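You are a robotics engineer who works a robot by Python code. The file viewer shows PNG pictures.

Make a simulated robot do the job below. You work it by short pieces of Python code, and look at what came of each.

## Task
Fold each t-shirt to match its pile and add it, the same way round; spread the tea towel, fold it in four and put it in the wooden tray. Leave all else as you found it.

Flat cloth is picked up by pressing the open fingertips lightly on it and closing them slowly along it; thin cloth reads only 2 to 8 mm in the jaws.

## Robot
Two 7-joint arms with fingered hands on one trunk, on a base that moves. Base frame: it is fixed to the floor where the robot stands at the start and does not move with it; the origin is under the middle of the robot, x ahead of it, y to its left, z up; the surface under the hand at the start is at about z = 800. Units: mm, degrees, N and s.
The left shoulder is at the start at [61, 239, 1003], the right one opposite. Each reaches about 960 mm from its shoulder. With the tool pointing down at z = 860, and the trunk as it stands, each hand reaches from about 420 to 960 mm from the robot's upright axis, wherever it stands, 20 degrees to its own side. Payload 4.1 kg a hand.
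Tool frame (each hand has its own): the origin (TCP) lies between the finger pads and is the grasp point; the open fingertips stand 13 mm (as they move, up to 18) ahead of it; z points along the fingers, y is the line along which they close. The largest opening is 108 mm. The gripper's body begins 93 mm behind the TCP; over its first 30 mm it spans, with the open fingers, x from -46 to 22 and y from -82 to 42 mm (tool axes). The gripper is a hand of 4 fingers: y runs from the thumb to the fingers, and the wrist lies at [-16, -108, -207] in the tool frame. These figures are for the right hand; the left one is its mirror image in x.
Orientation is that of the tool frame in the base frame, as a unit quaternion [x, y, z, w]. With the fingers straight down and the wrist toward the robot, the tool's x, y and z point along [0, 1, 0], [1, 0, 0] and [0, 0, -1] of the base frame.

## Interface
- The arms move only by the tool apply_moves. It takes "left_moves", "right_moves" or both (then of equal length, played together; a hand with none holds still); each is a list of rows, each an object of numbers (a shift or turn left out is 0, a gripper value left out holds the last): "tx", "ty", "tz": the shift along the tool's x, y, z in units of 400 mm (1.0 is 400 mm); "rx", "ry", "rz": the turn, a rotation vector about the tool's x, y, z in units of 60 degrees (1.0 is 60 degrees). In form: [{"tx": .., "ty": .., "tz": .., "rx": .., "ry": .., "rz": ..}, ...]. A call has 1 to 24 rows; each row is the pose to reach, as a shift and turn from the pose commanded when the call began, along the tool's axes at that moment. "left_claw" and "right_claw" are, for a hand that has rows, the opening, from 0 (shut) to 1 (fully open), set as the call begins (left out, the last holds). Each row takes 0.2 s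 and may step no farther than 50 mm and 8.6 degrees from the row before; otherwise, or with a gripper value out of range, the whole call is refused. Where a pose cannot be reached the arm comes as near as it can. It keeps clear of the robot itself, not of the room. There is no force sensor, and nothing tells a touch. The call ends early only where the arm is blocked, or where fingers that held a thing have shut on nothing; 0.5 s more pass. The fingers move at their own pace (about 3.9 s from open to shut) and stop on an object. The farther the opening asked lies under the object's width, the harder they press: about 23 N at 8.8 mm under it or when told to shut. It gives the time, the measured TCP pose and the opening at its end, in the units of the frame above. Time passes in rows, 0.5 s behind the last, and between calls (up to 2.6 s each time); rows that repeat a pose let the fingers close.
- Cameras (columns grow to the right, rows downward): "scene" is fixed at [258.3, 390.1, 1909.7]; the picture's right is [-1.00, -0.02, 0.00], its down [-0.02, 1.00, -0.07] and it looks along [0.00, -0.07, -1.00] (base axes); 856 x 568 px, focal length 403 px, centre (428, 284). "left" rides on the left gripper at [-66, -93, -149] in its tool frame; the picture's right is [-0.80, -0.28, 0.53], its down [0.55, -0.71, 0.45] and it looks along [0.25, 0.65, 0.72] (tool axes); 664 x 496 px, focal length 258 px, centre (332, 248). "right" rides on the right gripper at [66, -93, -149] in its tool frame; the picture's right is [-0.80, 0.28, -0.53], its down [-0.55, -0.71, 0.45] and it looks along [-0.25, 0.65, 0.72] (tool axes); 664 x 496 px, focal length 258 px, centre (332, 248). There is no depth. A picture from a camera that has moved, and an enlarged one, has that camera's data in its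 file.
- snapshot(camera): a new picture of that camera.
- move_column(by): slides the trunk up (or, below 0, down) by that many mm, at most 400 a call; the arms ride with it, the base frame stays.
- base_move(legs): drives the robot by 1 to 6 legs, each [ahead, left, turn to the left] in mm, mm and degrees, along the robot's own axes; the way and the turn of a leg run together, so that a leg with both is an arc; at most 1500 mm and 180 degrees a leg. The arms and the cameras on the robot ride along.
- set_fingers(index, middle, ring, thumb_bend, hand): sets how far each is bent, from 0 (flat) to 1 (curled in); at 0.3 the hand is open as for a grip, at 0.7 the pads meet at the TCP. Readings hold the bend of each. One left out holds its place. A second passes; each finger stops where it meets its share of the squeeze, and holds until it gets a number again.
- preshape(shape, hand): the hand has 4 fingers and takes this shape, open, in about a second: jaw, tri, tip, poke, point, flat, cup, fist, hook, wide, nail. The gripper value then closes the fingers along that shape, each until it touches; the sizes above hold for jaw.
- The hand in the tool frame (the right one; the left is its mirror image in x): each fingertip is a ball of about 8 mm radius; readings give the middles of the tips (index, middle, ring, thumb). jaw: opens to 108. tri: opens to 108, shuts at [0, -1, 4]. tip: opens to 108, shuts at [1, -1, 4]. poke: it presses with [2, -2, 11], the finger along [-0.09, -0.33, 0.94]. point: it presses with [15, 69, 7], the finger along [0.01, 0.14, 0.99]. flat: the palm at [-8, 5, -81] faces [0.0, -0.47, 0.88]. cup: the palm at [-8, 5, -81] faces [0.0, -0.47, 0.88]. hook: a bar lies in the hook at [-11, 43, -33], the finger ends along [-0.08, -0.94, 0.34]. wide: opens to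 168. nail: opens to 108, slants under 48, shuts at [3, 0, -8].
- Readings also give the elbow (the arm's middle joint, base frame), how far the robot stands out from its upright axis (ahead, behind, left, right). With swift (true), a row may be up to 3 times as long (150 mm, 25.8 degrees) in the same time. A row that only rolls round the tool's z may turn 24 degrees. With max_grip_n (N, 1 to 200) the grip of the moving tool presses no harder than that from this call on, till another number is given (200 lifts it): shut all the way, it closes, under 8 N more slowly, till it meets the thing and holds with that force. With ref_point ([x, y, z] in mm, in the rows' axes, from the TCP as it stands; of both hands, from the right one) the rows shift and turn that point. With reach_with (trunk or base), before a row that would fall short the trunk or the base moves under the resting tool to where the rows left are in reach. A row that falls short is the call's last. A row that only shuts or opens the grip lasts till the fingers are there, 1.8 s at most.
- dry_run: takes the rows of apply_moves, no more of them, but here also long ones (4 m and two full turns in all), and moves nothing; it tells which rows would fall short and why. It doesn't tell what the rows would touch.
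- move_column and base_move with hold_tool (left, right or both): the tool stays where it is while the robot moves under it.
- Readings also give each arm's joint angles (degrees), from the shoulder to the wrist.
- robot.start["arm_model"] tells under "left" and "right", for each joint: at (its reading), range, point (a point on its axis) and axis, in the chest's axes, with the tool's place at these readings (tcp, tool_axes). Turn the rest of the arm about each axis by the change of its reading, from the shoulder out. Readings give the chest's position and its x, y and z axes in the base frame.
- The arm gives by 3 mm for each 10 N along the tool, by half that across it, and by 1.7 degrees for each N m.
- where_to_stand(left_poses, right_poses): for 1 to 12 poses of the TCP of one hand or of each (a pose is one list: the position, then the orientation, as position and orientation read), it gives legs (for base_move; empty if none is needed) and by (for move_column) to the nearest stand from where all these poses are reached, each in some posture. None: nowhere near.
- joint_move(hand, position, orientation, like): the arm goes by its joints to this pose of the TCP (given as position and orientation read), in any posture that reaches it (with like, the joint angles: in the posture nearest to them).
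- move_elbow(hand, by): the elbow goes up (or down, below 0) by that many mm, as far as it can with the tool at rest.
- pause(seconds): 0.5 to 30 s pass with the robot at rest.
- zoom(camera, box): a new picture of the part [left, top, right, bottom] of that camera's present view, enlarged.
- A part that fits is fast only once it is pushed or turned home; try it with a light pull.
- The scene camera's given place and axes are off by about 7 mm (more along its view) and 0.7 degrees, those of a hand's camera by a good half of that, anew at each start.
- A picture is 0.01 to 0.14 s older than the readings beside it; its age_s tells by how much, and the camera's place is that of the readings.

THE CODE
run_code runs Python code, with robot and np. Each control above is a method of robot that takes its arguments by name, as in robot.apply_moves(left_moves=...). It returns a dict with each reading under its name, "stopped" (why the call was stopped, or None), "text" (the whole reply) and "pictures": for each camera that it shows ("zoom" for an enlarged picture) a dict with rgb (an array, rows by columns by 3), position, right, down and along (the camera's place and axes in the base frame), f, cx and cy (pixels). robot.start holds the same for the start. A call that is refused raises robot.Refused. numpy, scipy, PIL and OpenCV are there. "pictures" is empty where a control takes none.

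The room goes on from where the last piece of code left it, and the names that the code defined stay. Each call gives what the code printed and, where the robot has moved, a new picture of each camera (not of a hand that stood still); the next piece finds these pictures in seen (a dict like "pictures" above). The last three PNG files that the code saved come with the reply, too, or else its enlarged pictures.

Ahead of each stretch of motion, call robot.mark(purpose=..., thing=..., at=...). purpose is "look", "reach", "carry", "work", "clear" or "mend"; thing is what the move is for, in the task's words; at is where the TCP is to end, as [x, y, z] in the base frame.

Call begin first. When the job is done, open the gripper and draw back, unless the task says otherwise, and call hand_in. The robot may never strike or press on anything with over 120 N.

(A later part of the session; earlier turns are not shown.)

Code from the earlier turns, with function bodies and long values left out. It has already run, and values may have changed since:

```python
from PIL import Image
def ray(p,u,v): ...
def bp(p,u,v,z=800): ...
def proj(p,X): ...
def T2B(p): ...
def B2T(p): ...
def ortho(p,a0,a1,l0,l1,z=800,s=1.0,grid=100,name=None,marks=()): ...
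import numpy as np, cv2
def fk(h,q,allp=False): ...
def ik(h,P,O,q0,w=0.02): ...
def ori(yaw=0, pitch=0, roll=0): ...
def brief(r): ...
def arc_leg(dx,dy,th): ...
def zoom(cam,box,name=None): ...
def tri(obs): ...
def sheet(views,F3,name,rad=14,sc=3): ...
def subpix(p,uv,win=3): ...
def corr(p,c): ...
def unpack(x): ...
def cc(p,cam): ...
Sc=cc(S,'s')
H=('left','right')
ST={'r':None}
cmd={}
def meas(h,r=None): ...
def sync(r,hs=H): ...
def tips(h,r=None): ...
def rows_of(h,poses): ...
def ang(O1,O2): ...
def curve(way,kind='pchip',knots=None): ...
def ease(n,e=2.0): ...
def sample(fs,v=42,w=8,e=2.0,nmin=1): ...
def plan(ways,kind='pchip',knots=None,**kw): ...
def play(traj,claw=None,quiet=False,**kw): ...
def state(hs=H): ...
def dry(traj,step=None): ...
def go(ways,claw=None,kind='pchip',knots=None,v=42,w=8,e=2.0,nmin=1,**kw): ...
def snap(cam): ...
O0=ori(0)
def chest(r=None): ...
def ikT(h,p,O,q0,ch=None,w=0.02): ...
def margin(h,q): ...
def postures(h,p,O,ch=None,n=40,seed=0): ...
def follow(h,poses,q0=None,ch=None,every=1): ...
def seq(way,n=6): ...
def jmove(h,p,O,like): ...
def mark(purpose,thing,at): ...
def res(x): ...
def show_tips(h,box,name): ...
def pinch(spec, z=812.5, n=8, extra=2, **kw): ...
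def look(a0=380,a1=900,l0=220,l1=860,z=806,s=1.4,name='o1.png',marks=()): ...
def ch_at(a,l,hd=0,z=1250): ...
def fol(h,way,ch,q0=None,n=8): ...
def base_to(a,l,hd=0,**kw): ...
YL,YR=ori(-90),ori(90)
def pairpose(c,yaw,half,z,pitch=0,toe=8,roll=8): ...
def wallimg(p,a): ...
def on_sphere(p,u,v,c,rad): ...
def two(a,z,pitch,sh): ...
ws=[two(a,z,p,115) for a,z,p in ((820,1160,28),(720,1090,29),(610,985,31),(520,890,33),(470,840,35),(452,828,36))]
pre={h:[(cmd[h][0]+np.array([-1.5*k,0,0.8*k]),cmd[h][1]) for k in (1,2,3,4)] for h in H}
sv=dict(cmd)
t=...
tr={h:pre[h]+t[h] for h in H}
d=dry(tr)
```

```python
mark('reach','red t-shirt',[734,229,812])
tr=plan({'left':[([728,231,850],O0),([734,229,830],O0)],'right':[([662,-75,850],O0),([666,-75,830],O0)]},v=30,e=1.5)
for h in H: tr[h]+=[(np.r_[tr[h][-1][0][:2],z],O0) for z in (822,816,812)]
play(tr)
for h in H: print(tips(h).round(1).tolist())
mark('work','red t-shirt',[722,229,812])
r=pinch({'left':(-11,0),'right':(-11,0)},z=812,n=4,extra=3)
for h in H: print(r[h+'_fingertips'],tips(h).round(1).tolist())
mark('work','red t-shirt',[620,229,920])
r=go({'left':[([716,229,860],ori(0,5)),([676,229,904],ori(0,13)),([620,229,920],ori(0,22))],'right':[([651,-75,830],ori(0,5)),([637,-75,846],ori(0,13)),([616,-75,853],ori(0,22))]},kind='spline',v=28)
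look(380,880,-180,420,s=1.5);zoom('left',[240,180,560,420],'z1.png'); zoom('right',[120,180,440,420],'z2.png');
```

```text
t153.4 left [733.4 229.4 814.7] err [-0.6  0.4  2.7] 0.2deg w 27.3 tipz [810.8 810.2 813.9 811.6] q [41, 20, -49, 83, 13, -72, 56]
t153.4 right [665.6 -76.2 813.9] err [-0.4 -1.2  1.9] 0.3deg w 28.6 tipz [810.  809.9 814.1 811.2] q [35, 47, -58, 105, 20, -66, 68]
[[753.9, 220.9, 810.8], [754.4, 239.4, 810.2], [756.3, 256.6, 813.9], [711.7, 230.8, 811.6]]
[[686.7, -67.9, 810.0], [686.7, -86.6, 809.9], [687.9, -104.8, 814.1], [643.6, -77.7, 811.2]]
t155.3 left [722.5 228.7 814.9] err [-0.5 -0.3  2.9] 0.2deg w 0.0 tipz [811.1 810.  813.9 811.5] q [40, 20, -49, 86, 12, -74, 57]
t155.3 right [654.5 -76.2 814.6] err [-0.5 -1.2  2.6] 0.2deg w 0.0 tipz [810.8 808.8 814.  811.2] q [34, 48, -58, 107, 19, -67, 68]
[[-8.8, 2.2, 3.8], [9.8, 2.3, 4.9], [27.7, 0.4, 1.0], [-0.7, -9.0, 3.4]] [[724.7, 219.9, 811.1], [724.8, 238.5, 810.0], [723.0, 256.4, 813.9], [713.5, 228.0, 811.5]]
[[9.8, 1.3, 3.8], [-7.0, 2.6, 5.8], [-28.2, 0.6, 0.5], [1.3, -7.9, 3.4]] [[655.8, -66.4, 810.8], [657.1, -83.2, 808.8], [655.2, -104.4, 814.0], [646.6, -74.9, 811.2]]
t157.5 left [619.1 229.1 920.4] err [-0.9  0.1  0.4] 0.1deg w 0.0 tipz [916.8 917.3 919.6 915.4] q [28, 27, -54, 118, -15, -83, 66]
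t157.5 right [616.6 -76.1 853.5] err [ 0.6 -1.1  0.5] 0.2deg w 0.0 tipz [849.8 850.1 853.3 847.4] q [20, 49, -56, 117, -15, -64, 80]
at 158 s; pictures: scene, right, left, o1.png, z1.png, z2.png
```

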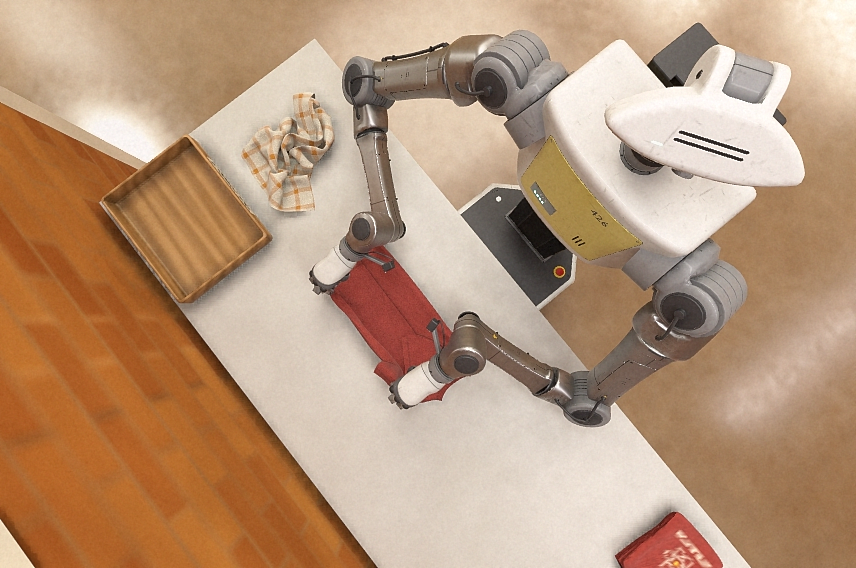

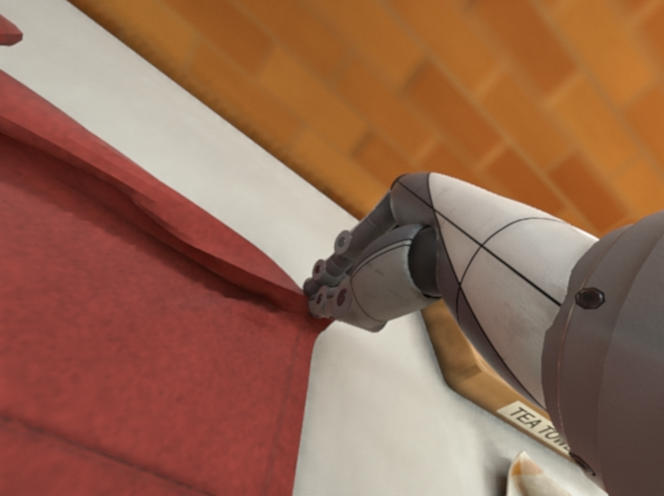

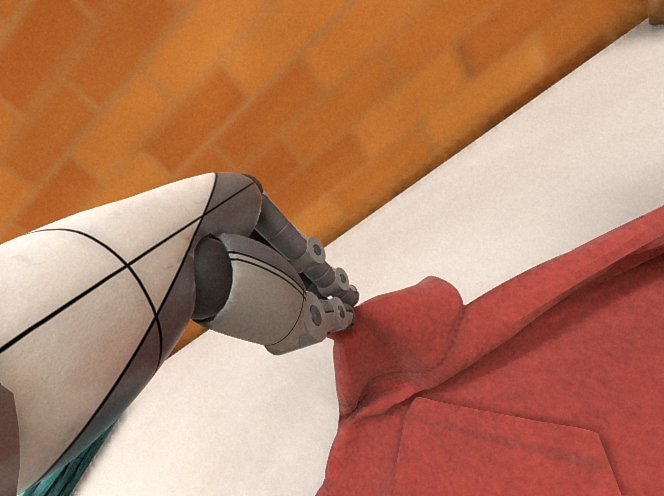

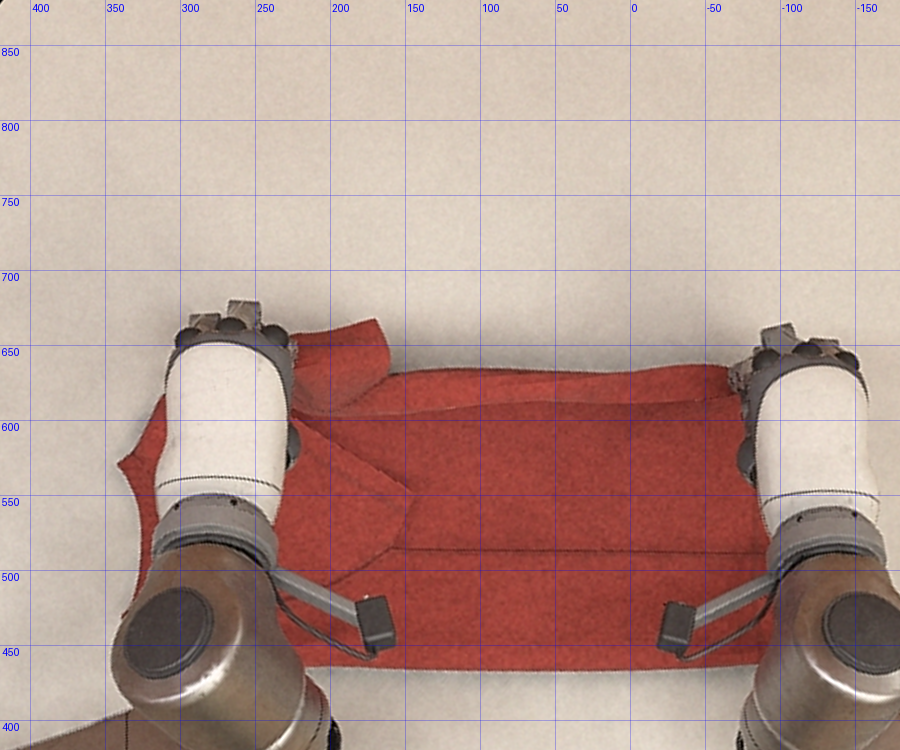

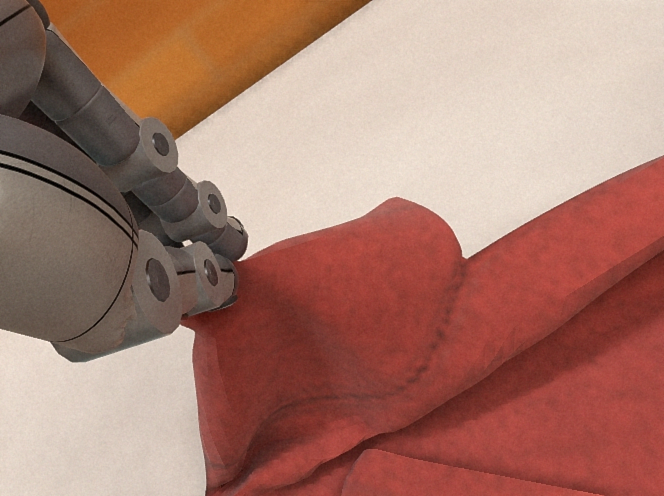

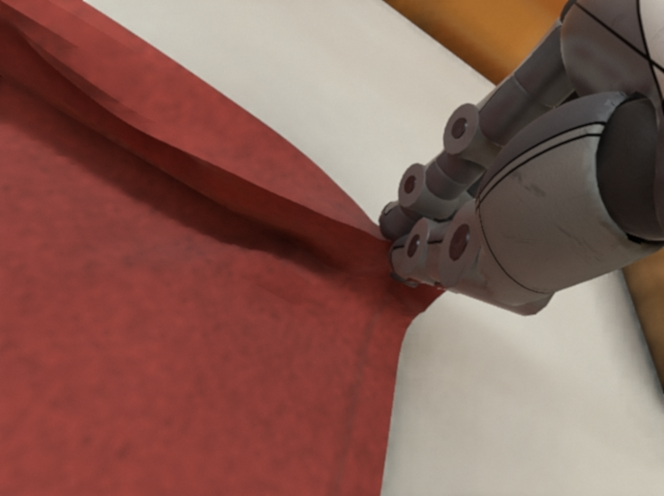

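```python
mark('work','red t-shirt',[497,229,836])
tr=plan({'left':[([565,229,912],ori(0,30)),([518,229,872],ori(0,38)),([497,229,836],ori(0,42))],'right':[([598,-75,849],ori(0,30)),([584,-75,840],ori(0,38)),([577,-75,831],ori(0,42))]},kind='spline',v=28); d=dry(tr)
r=play(tr)
for h in H: print(B2T(r[h+'_elbow']).round())
look(380,700,-150,400,s=2);zoom('left',[240,180,660,495],'z1.png'); zoom('right',[0,100,440,430],'z2.png');
```

```text
every row is in reach
left fingertips at the last pose, as now bent (base frame): [[246.0, 490.0, 834.0], [232.0, 504.0, 834.0], [218.0, 515.0, 835.0], [233.0, 491.0, 829.0]]
right fingertips at the last pose, as now bent (base frame): [[488.0, 321.0, 829.0], [501.0, 310.0, 831.0], [510.0, 290.0, 831.0], [488.0, 310.0, 823.0]]
t160.4 left [496.  229.2 835.9] err [-1.   0.2 -0.1] 0.3deg w 0.0 tipz [834.2 834.5 835.5 829.3] q [8, 31, -68, 112, -62, -70, 91]
t160.4 right [576.7 -76.2 831.5] err [-0.3 -1.2  0.5] 0.1deg w 0.0 tipz [828.8 830.2 831.5 823.7] q [5, 44, -52, 108, -57, -52, 100]
[144. 553. 910.]
[ 144. -344.  961.]
at 160 s; pictures: scene, right, left, o1.png, z1.png, z2.png
```

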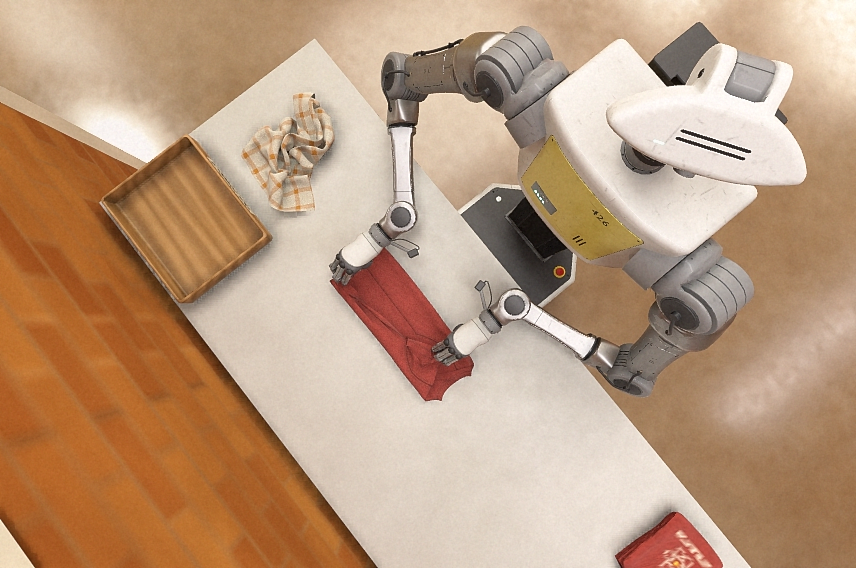

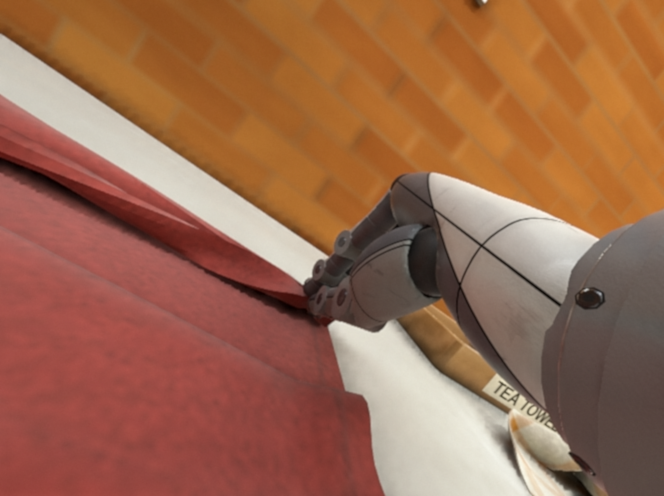

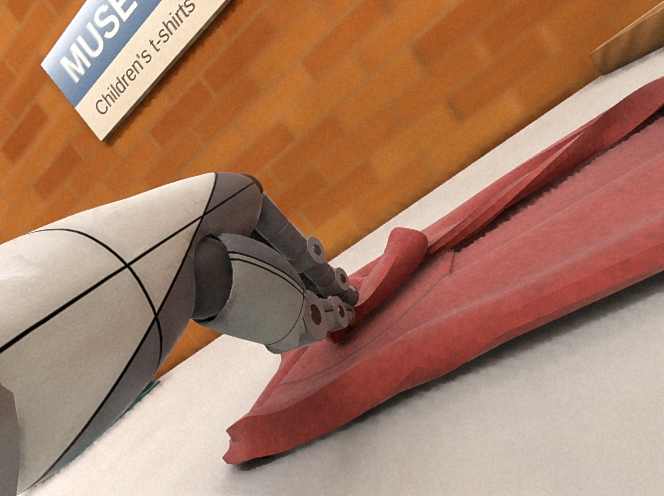

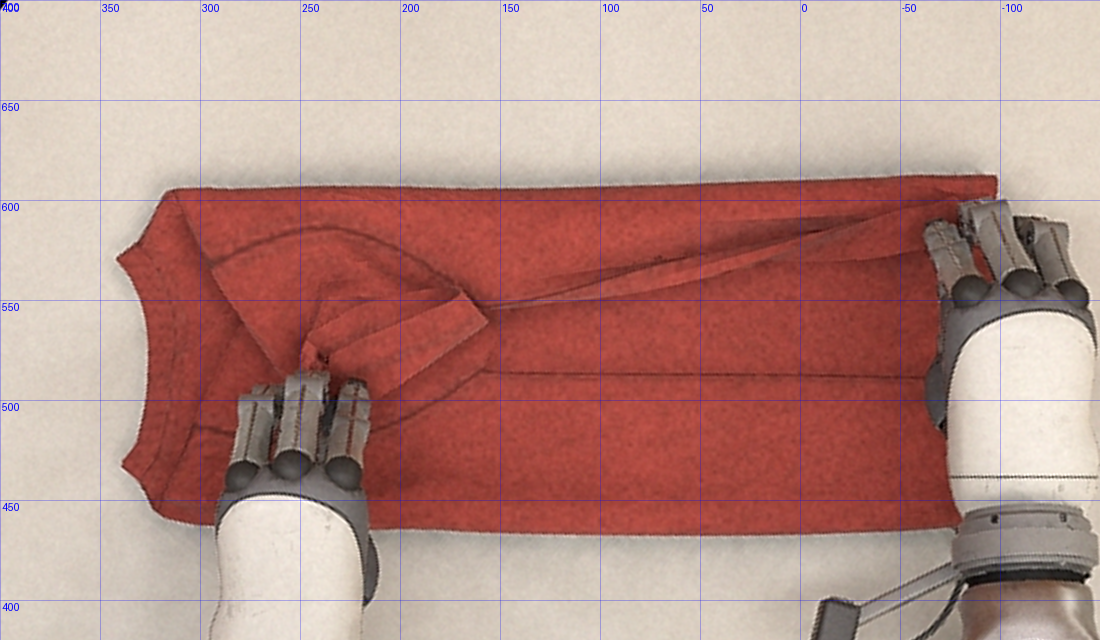

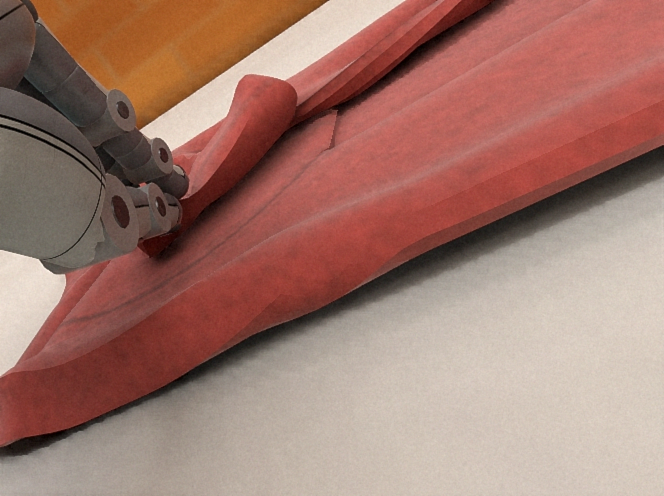

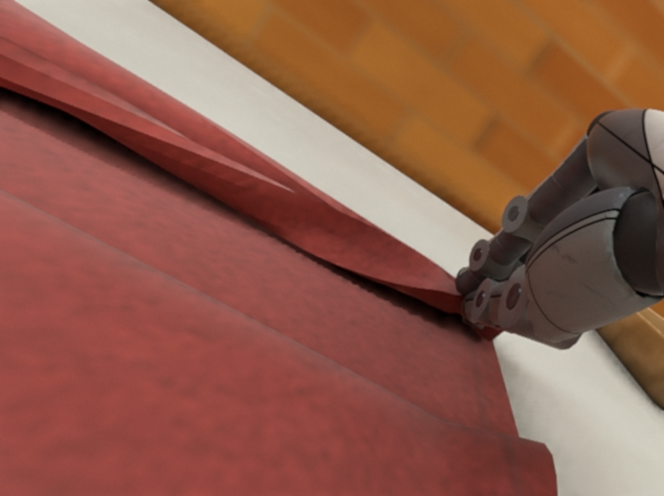

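```python
go({'left':[([510,229,837],ori(0,42))],'right':[([578,-75,832],ori(0,42))]},v=8,quiet=True)
mark('clear','red t-shirt',[535,210,868])
pre={h:[(cmd[h][0]+np.array([-1.5*k,0,1.8*k]),cmd[h][1]) for k in (1,2,3,4)] for h in H}
sv=dict(cmd)
for h in H: cmd[h]=pre[h][-1]
t=plan({'left':[([492,227,858],ori(3,30)),([510,218,872],ori(14,10)),([535,210,870],ori(25,-8))],'right':[([560,-75,852],ori(0,30)),([570,-70,866],ori(0,10)),([590,-62,864],ori(0,-8))]},v=20,e=1.5); cmd.update(sv)
r=play({h:pre[h]+t[h] for h in H},claw={'left':36,'right':36})
look(380,700,-150,400,s=2);zl=cc(zoom('left',[260,180,560,420],'z1.png'),'l'); zr=cc(zoom('right',[0,100,440,430],'z2.png'),'r')
```

```text
t164.9 left [533.5 209.8 870. ] err [-1.5 -0.2  0. ] 0.1deg w 36.1 tipz [862.5 862.3 866.2 870.8] q [21, 3, -40, 113, -12, -115, 64]
t164.9 right [590.3 -62.4 864.4] err [ 0.3 -0.4  0.4] 0.1deg w 36.7 tipz [857.5 856.9 860.4 865.3] q [33, 49, -52, 121, 29, -83, 68]
at 165 s; pictures: scene, right, left, o1.png, z1.png, z2.png
```

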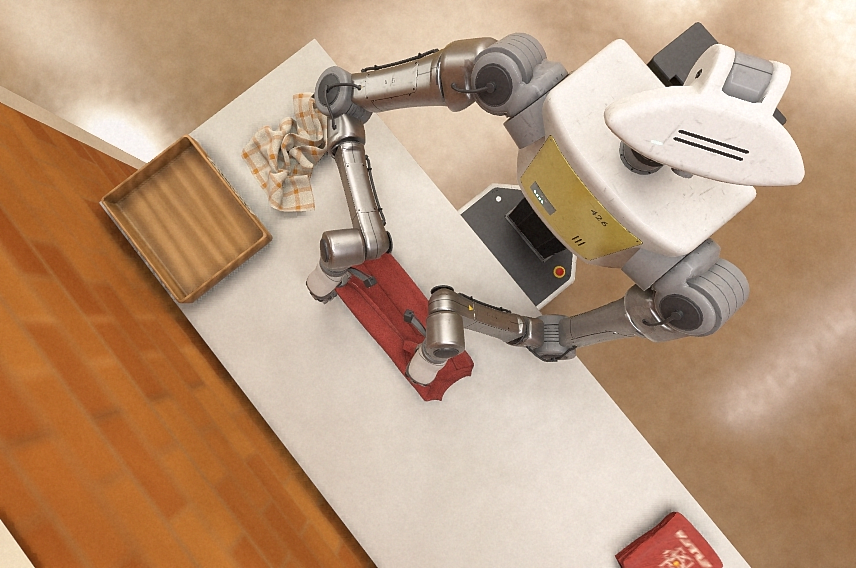

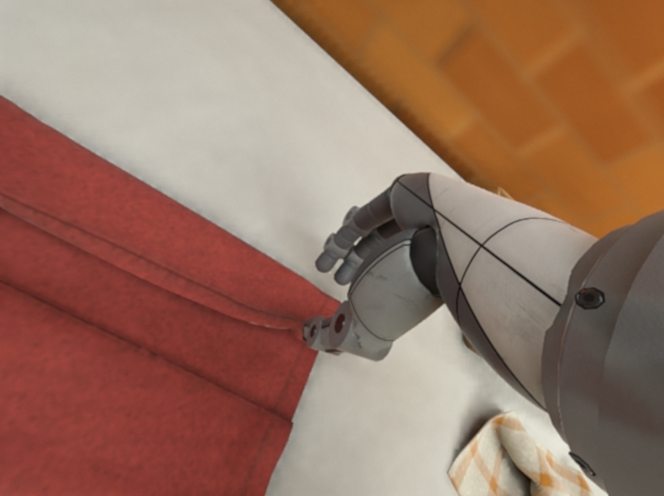

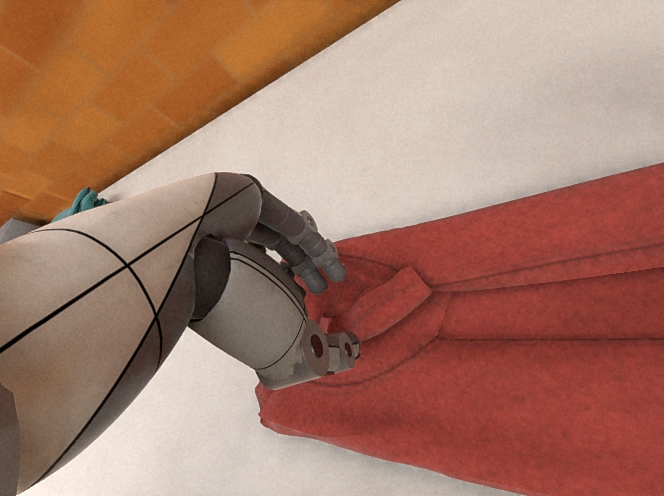

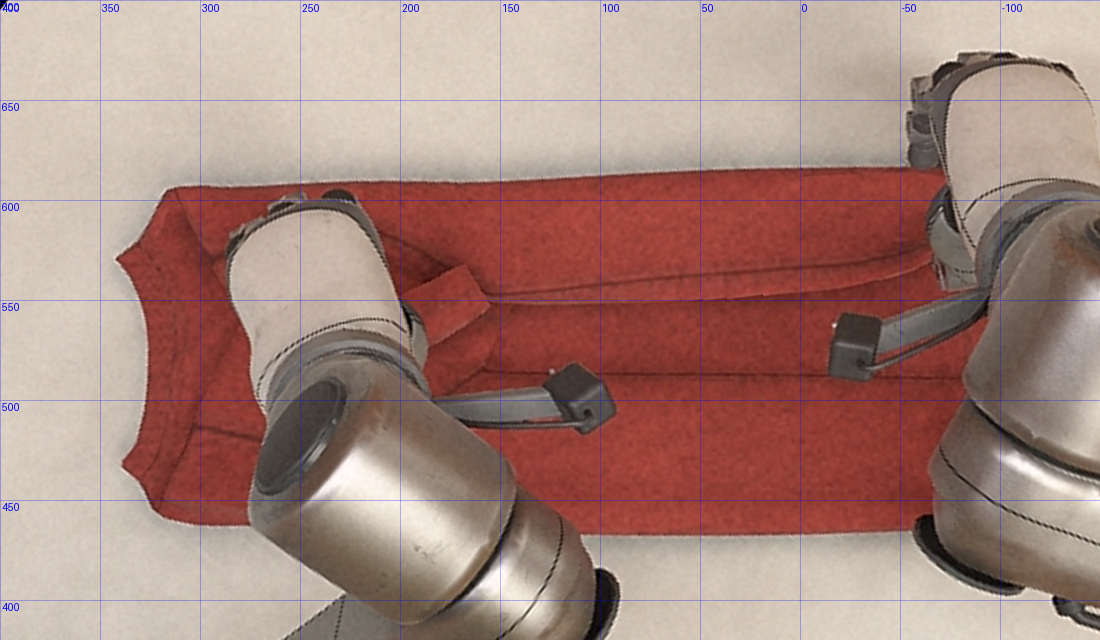

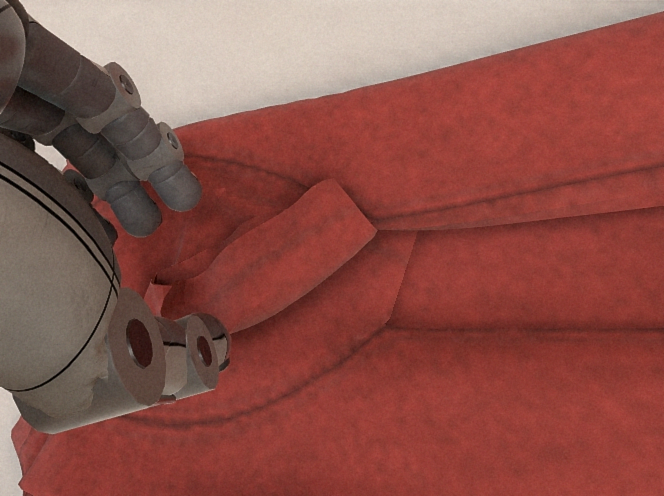

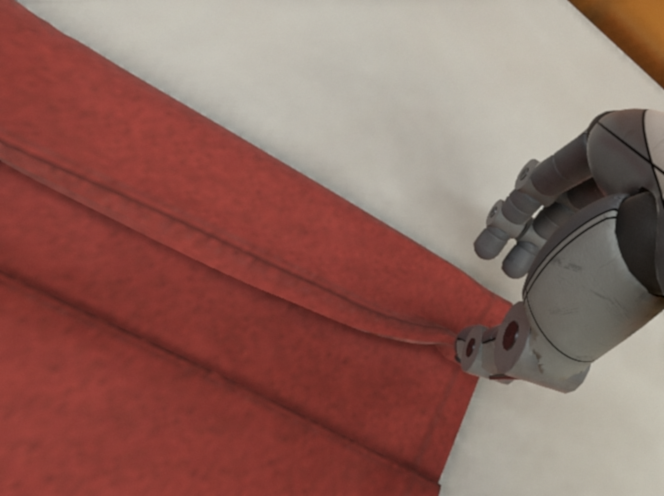

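```python
OL=ori(0,-14)
way=[([536,212,850],OL),([536,212,833],OL),([456,178,833],OL),([452,160,880],ori(-20,-8))]
print(B2T(ST['r']['left_elbow']))
fol('left',[cmd['left']]+way+[([460,-65,850],ori(-90)),([460,120,990],ori(-90,10)),([460,290,845],ori(-90,25))],chest())
fol('right',[cmd['right'],([590,-65,850],ori(90)),([590,120,990],ori(90,-10)),([585,290,845],ori(90,-25))],chest())
tr=plan({'left':way},v=22,knots=[0,50,75,165,225]); d=dry(tr)
```

```text
[244.89807304 375.17187237 899.        ]
   left [536. 212. 850.] [22, 9, -38, 114, 6, -107, 46] err 0 margin 1 elb [255. 413. 906.]
   left [536. 212. 833.] [21, 10, -39, 112, 5, -105, 46] err 0 margin 8 elb [248. 416. 903.]
   left [456. 178. 833.] [14, 7, -47, 121, -3, -110, 50] err 0 margin 5 elb [200. 400. 884.]
   left [452. 160. 880.] [18, 10, -50, 129, 4, -108, 39] err 0 margin 5 elb [227. 420. 894.]
   left [460. -65. 850.] [39, 2, -58, 101, 44, -76, -10] err 0 margin 11 elb [338. 340. 959.]
   left [460. 120. 990.] [34, 25, -34, 133, 67, -85, -9] err 0 margin 11 elb [330. 502. 976.]
   left [460. 290. 845.] [8, 37, -16, 119, 92, -73, -56] err 0 margin 11 elb [159. 604. 947.]
   right [590. -65. 850.] [44, 58, -55, 104, 95, -58, -47] err 0 margin 24 elb [ 334. -374. 1121.]
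   right [590. 120. 990.] [67, 41, -60, 110, 84, -72, -12] err 0 margin 33 elb [ 448. -254. 1176.]
   right [585. 290. 845.] [71, 7, -77, 76, 72, -72, -8] err 0 margin 30 elb [ 462.  -31. 1126.]
every row is in reach
left fingertips at the last pose, as now bent (base frame): [[270.0, 412.0, 872.0], [265.0, 430.0, 872.0], [259.0, 447.0, 876.0], [218.0, 405.0, 880.0]]
at 165 s; pictures: scene
```

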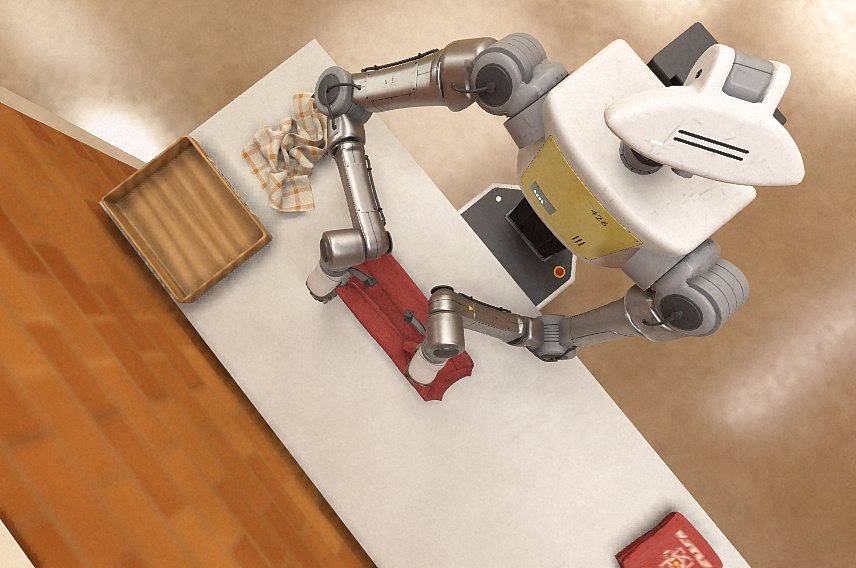

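```python
mark('work','red t-shirt',[456,178,833])
r=robot.move_elbow(hand='left',by=130); ST['r']=r; state(['left']); print(B2T(r['left_elbow']))
tr=plan({'left':way},v=22,knots=[0,50,75,165,225]); d=dry(tr)
if 'every row' in d['text']:
    r=play(tr); print(B2T(r['left_elbow']))
    look(380,700,-150,400,s=2)
```

```text
t165.3 left [533.7 209.8 869.9] err [-1.3 -0.2 -0.1] 0.1deg w 36.1 tipz [862.4 862.2 866.1 870.7] q [21, 3, -40, 113, -12, -115, 64]
[244.89807304 375.17187237 899.        ]
every row is in reach
left fingertips at the last pose, as now bent (base frame): [[270.0, 412.0, 872.0], [265.0, 430.0, 872.0], [259.0, 447.0, 876.0], [218.0, 405.0, 880.0]]
t169.1 left [451.  160.5 880.1] err [-1.   0.5  0.1] 0.1deg w 36.1 tipz [872.6 872.4 876.3 880.9] q [22, 15, -54, 131, 8, -108, 46]
[250.9085732  449.56188439 908.        ]
at 169 s; pictures: scene, left, o1.png
```

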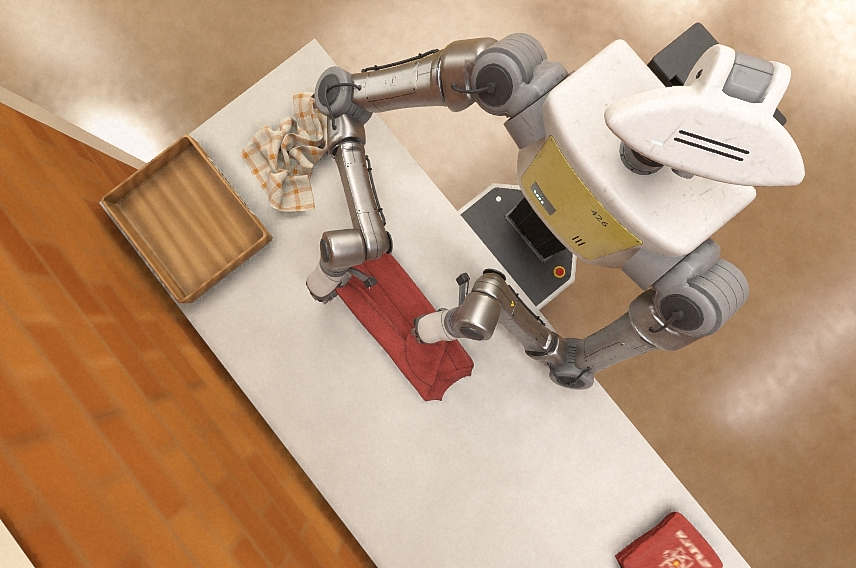

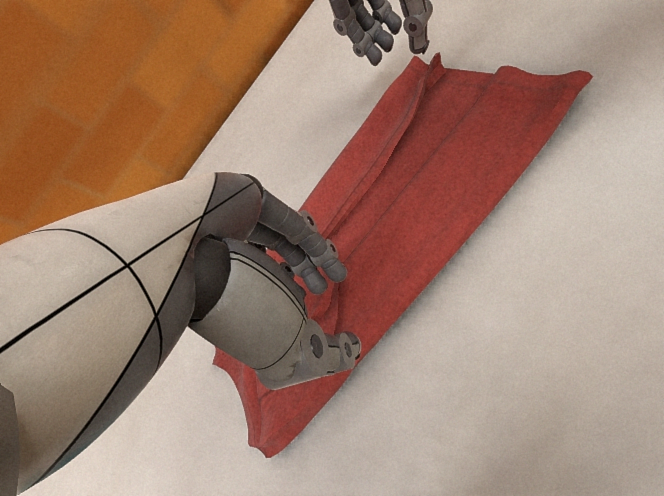

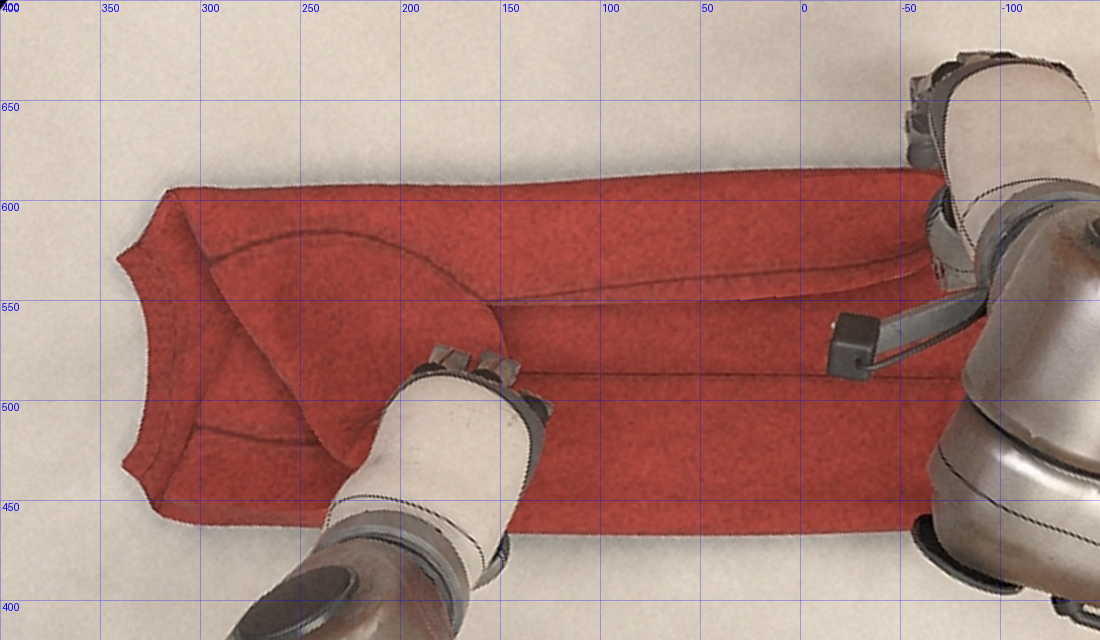

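```python
zl=cc(zoom('left',[380,20,500,130],'z1.png'),'l'); zr=cc(zoom('right',[220,260,380,380],'z2.png'),'r')
```

```text
at 169 s; pictures: z1.png, z2.png
```

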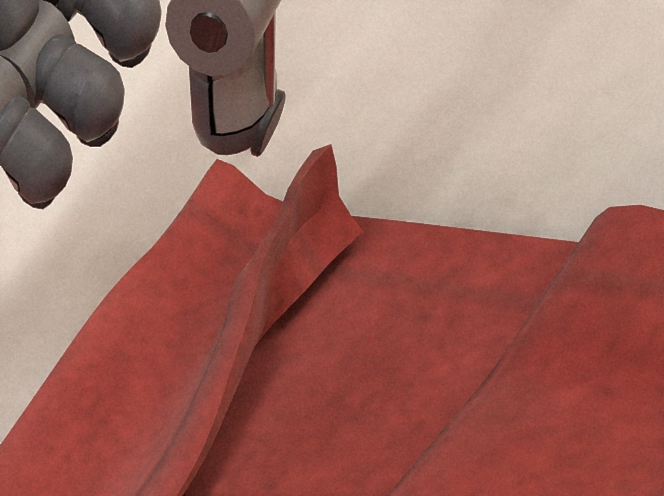

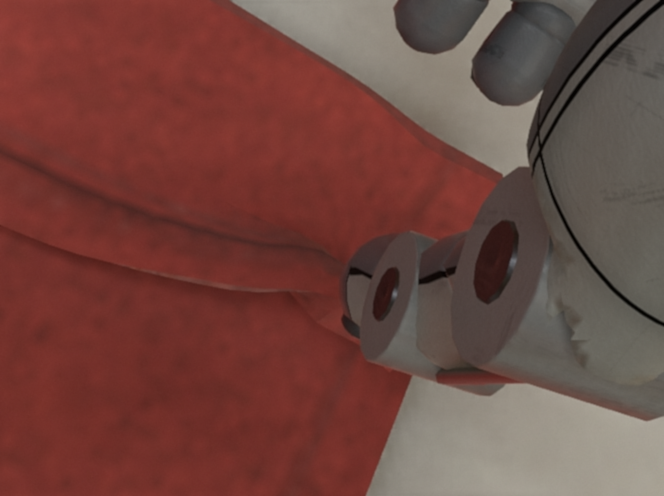

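```python
mark('reach','red t-shirt',[466,-69,826])
tr=plan({'left':[([460,40,885],ori(-58,-3)),([466,-62,862],YL),([466,-68,840],YL),([466,-69,826],YL)],'right':[([612,-68,868],ori(52,-3)),([612,-69,850],YR),([600,-69,829],YR),([577,-69,825],YR)]},knots=[0,150,270,320,370]); d=dry(tr)
if 'every row' in d['text']:
    r=play(tr,claw={'left':32,'right':32})
    for h in H: print(tips(h).round(1).tolist(),B2T(r[h+'_elbow']).round())
    zoom('left',[240,180,560,420],'z1.png'); zoom('right',[120,180,440,420],'z2.png');
```

```text
every row is in reach
left fingertips at the last pose, as now bent (base frame): [[411.0, 220.0, 821.0], [426.0, 231.0, 821.0], [440.0, 243.0, 825.0], [386.0, 267.0, 822.0]]
right fingertips at the last pose, as now bent (base frame): [[464.0, 330.0, 822.0], [479.0, 342.0, 822.0], [492.0, 354.0, 826.0], [506.0, 297.0, 823.0]]
t173.6 left [465.3 -69.1 825.3] err [-0.7 -0.1 -0.7] 0.5deg w 33.5 tipz [820.9 821.  825.  822.3] q [45, 6, -67, 98, 47, -66, -4]
t173.6 right [577.  -69.5 825.7] err [-0.  -0.5  0.7] 0.2deg w 26.8 tipz [822.7 821.  825.3 821.7] q [44, 60, -60, 105, 95, -53, -48]
[[456.8, -93.6, 820.9], [475.5, -91.4, 821.0], [493.1, -92.9, 825.0], [466.4, -45.1, 822.3]] [368. 361. 985.]
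[[568.9, -48.5, 822.7], [586.5, -49.3, 821.0], [605.0, -53.8, 825.3], [578.3, -90.8, 821.7]] [ 327. -379. 1129.]
at 174 s; pictures: scene, right, left, z1.png, z2.png
```

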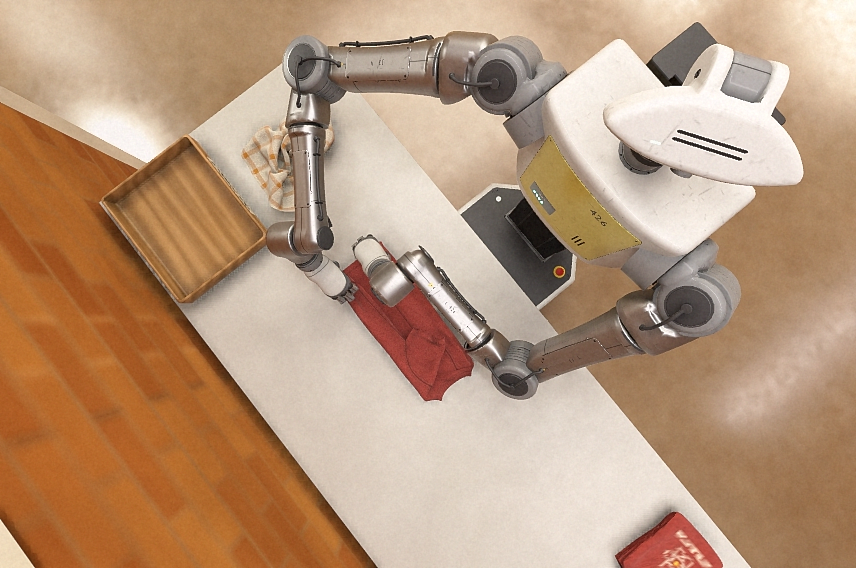

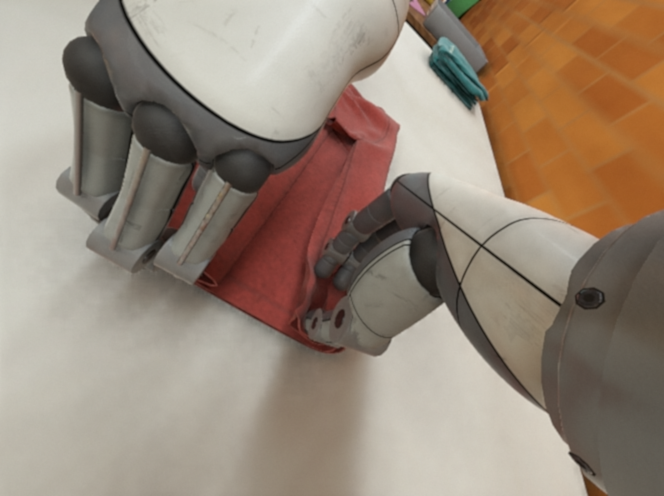

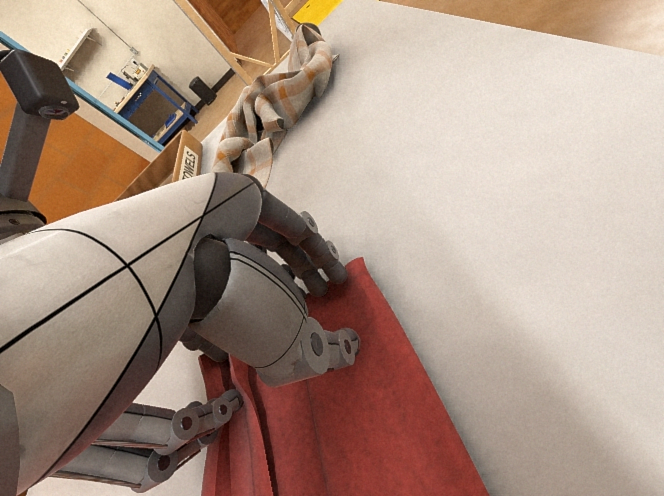

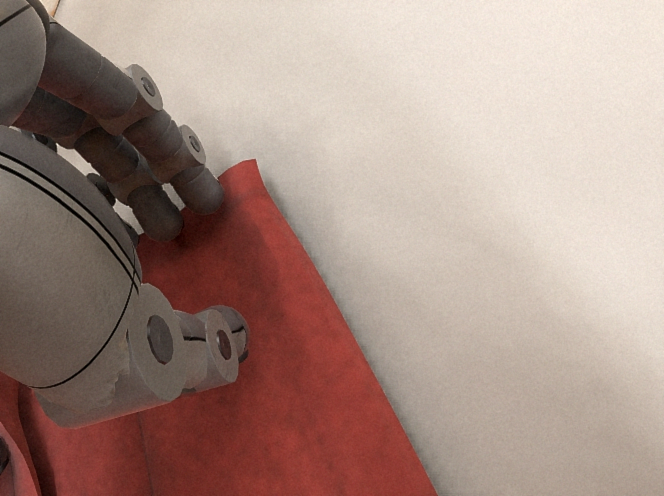

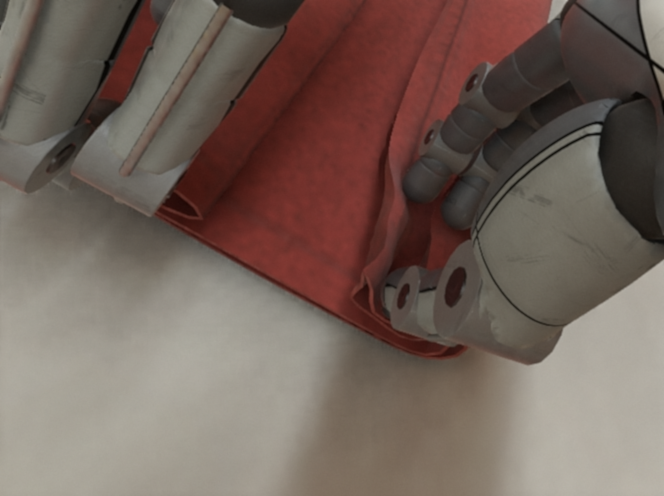

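```python
mark('work','red t-shirt',[466,-55,812])
go({'left':[([466,-69,812],YL)],'right':[([578,-70,812],YR)]},v=7)
r=pinch({'left':(0,14),'right':(0,16)},z=812,n=5,extra=3)
for h in H: print(r[h+'_fingertips'],tips(h).round(1).tolist())
mark('work','red t-shirt',[466,-25,885])
go({'left':[([466,-49,845],ori(-90,1)),([466,-25,885],ori(-90,3))],'right':[([578,-49,845],YR),([578,-25,885],ori(90,-2))]},v=25)
look(380,700,-150,400,s=2);zoom('left',[240,180,660,495],'z1.png'); zoom('right',[0,160,440,490],'z2.png');
```

```text
t174.6 left [464.5 -69.9 815.7] err [-1.5 -0.9  3.7] 0.3deg w 33.8 tipz [812.4 811.4 816.3 812.5] q [45, 6, -67, 97, 47, -64, -5]
t174.6 right [577.4 -69.  816.1] err [-0.6  1.   4.1] 0.3deg w 27.3 tipz [812.2 812.9 816.6 812.6] q [44, 59, -60, 104, 95, -52, -49]
t176.7 left [464.9 -56.3 815.9] err [-1.1 -1.3  3.9] 0.3deg w 8.1 tipz [811.9 811.8 814.8 815.9] q [44, 8, -67, 99, 47, -65, -5]
t176.7 right [578.  -54.8 815. ] err [-0.  -0.8  3. ] 0.2deg w 4.4 tipz [810.7 813.8 815.4 816. ] q [44, 57, -60, 104, 93, -52, -47]
[[-8.4, 12.3, 4.0], [10.0, 11.4, 4.2], [27.2, 8.1, 1.2], [-1.7, -3.3, 0.0]] [[456.5, -68.6, 811.9], [474.9, -67.7, 811.8], [492.1, -64.4, 814.8], [463.2, -53.0, 815.9]]
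[[10.9, 10.6, 4.3], [-9.9, 2.3, 1.2], [-27.8, 4.8, -0.3], [2.4, -1.1, -1.0]] [[567.1, -44.1, 810.7], [587.9, -52.5, 813.8], [605.8, -50.0, 815.4], [575.6, -55.9, 816.0]]
STOPPED stopped in row 5 (right hand): the held thing left the tool; the commanded pose is now the measured one {'left': np.float64(1.2010221705103294), 'right': np.float64(1.6552734129173825)}
time: 178.3
left_position: [374.0, 277.9, 884.8]
left_orientation: [0.94, 0.341, 0.009, 0.024]
left_gripper_width: 5.7
left_shape: jaw
left_bend: [0.67, 0.7, 0.7, 0.7]
left_fingertips: [[-7.9, 11.7, 3.4], [9.5, 7.0, 3.1], [27.0, 6.5, 1.2], [-1.7, -3.3, 0.0]]
left_joint angles: [45.6, 13.4, -61.8, 111.0, 50.8, -69.9, -1.6]
left_elbow: [28.0, 557.0, 996.0]
right_position: [460.8, 349.9, 886.2]
right_orientation: [-0.34, 0.94, -0.016, 0.006]
right_gripper_width: 0.0
right_shape: jaw
right_bend: [0.66, 0.73, 0.71, 0.76]
right_fingertips: [[6.6, 12.1, 6.2], [-9.4, -1.1, 0.7], [-27.7, 3.2, -0.1], [4
t178.3 left [465.2 -25.9 884.8] err [0. 0. 0.] 0.0deg w 5.7 tipz [882.  882.1 883.9 884.6] q [46, 13, -62, 111, 51, -70, -2]
t178.3 right [578.  -26.1 886.2] err [0. 0. 0.] 0.0deg w 0.0 tipz [879.6 885.5 886.2 887. ] q [50, 59, -59, 112, 91, -57, -35]
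Traceback (most recent call last):
  File "code70", line 6, in <module>
    go({'left':[([466,-49,845],ori(-90,1)),([466,-25,885],ori(-90,3))],'right':[([578,-49,845],YR),([578,-25,885],ori(90,-2))]},v=25)
    ~~^^^^^^^^^^^^^^^^^^^^^^^^^^^^^^^^^^^^^^^^^^^^^^^^^^^^^^^^^^^^^^^^^^^^^^^^^^^^^^^^^^^^^^^^^^^^^^^^^^^^^^^^^^^^^^^^^^^^^^^^^^^^^^^
RuntimeError: stopped
at 178 s; pictures: scene, right, left
```

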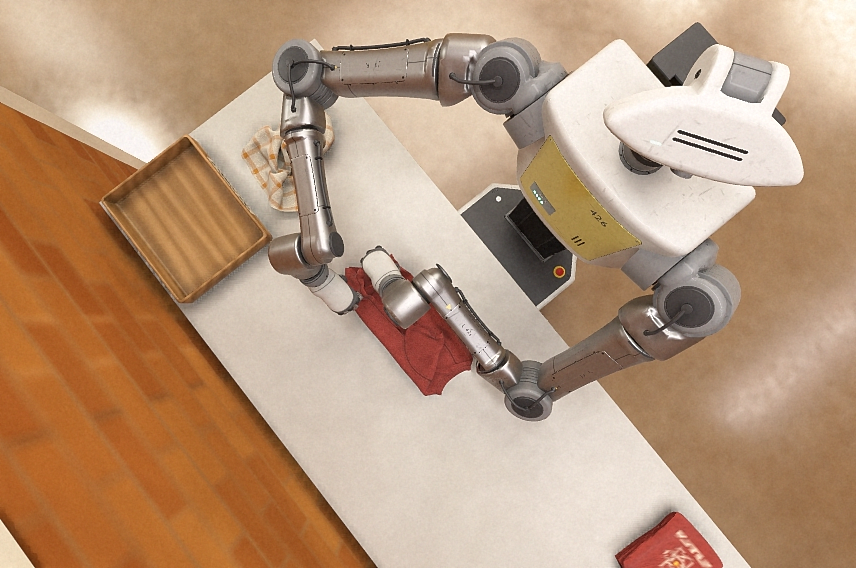

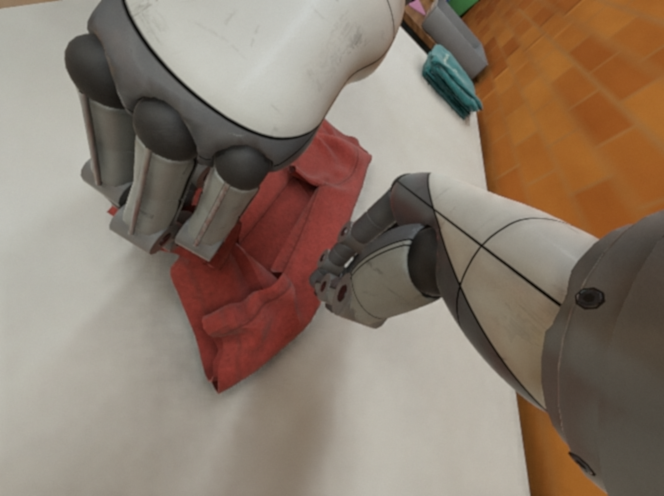

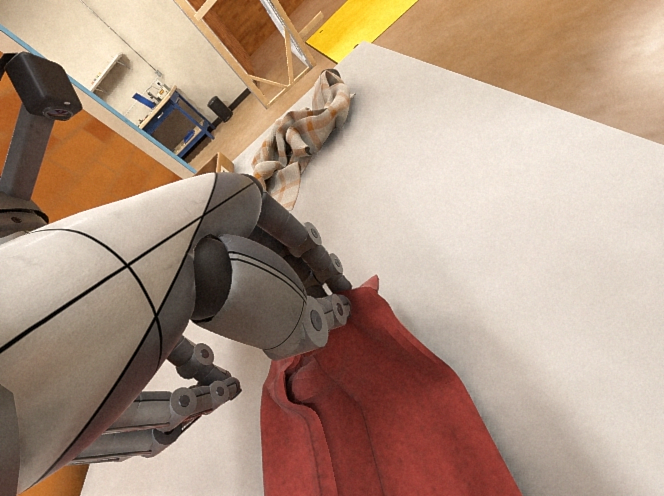

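```python
look(380,700,-150,400,s=2);zoom('left',[260,220,460,400],'z1.png'); zoom('right',[90,160,370,410],'z2.png');
```

```text
at 178 s; pictures: o1.png, z1.png, z2.png
```

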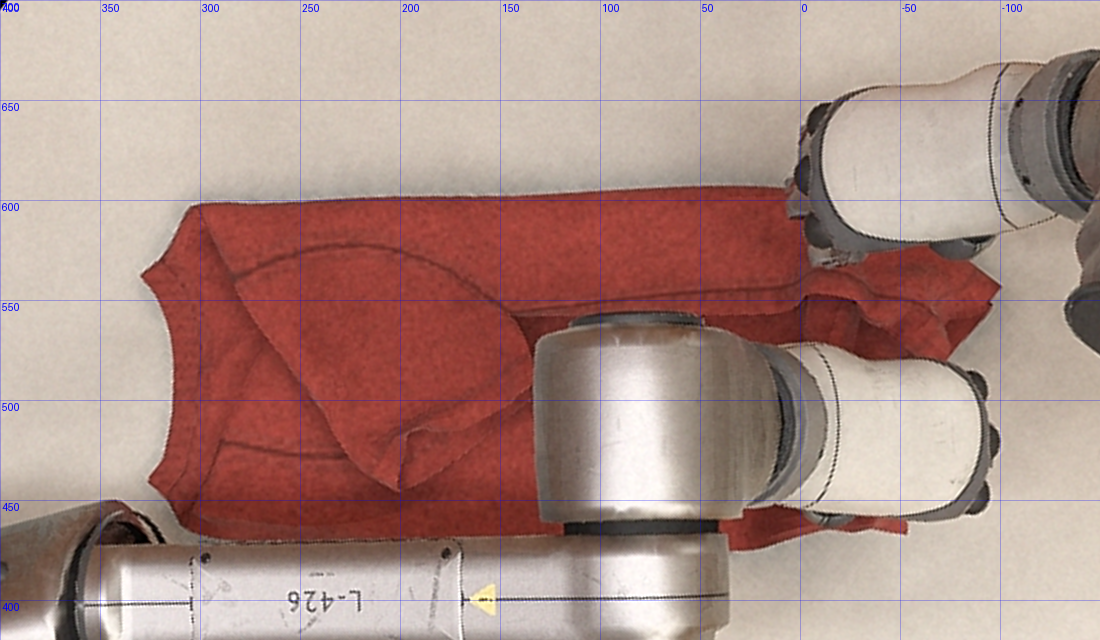

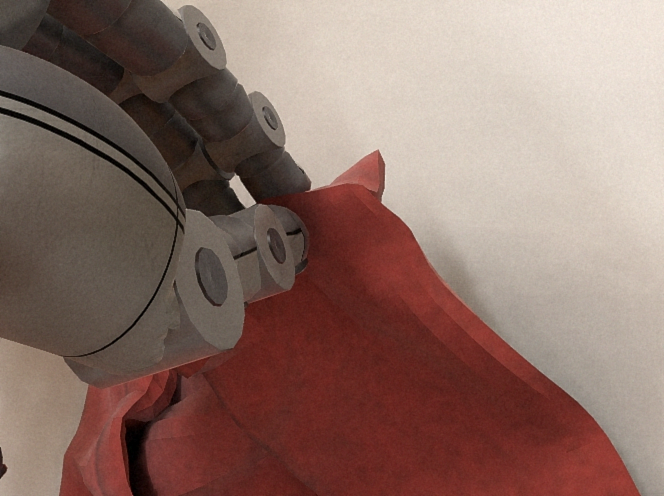

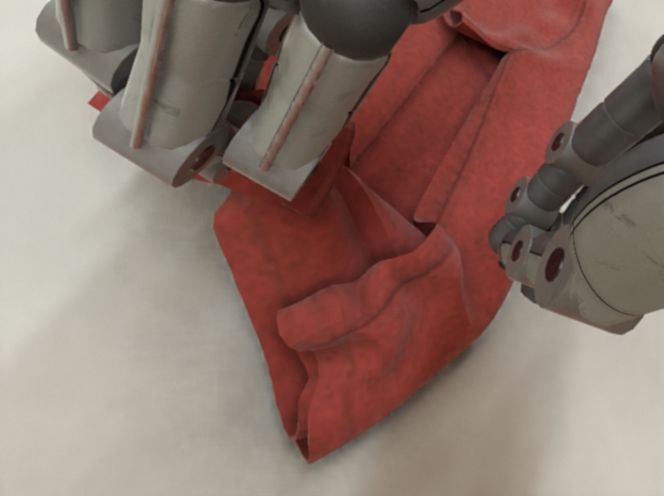

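```python
mark('mend','red t-shirt',[459,-72,820])
r=go({'left':[([461,-58,848],ori(-90,1)),([459,-73,820],YL)],'right':[([574,-55,875],YR),([571,-74,858],YR)]},claw={'right':46},v=16,nmin=8)
print(r['left_fingertips'])
look(380,700,-150,400,s=2); ortho(snap('right'),420,640,-150,50,z=810,s=3,grid=50,name='o2.png'); zoom('right',[120,180,440,420],'z2.png');
```

```text
t180.4 left [459.1 -72.5 820.7] err [0.1 0.5 0.7] 0.3deg w 5.7 tipz [817.3 817.7 819.9 820.7] q [45, 6, -68, 98, 46, -65, -4]
t180.4 right [570.9 -73.3 857.7] err [-0.1  0.7 -0.3] 0.3deg w 46.3 tipz [853.3 853.5 856.9 855. ] q [45, 62, -57, 109, 96, -55, -46]
[[-7.9, 11.7, 3.4], [9.5, 7.0, 3.1], [26.4, 4.6, 0.9], [-1.7, -3.3, 0.0]]
at 180 s; pictures: scene, right, left, o1.png, o2.png, z2.png
```

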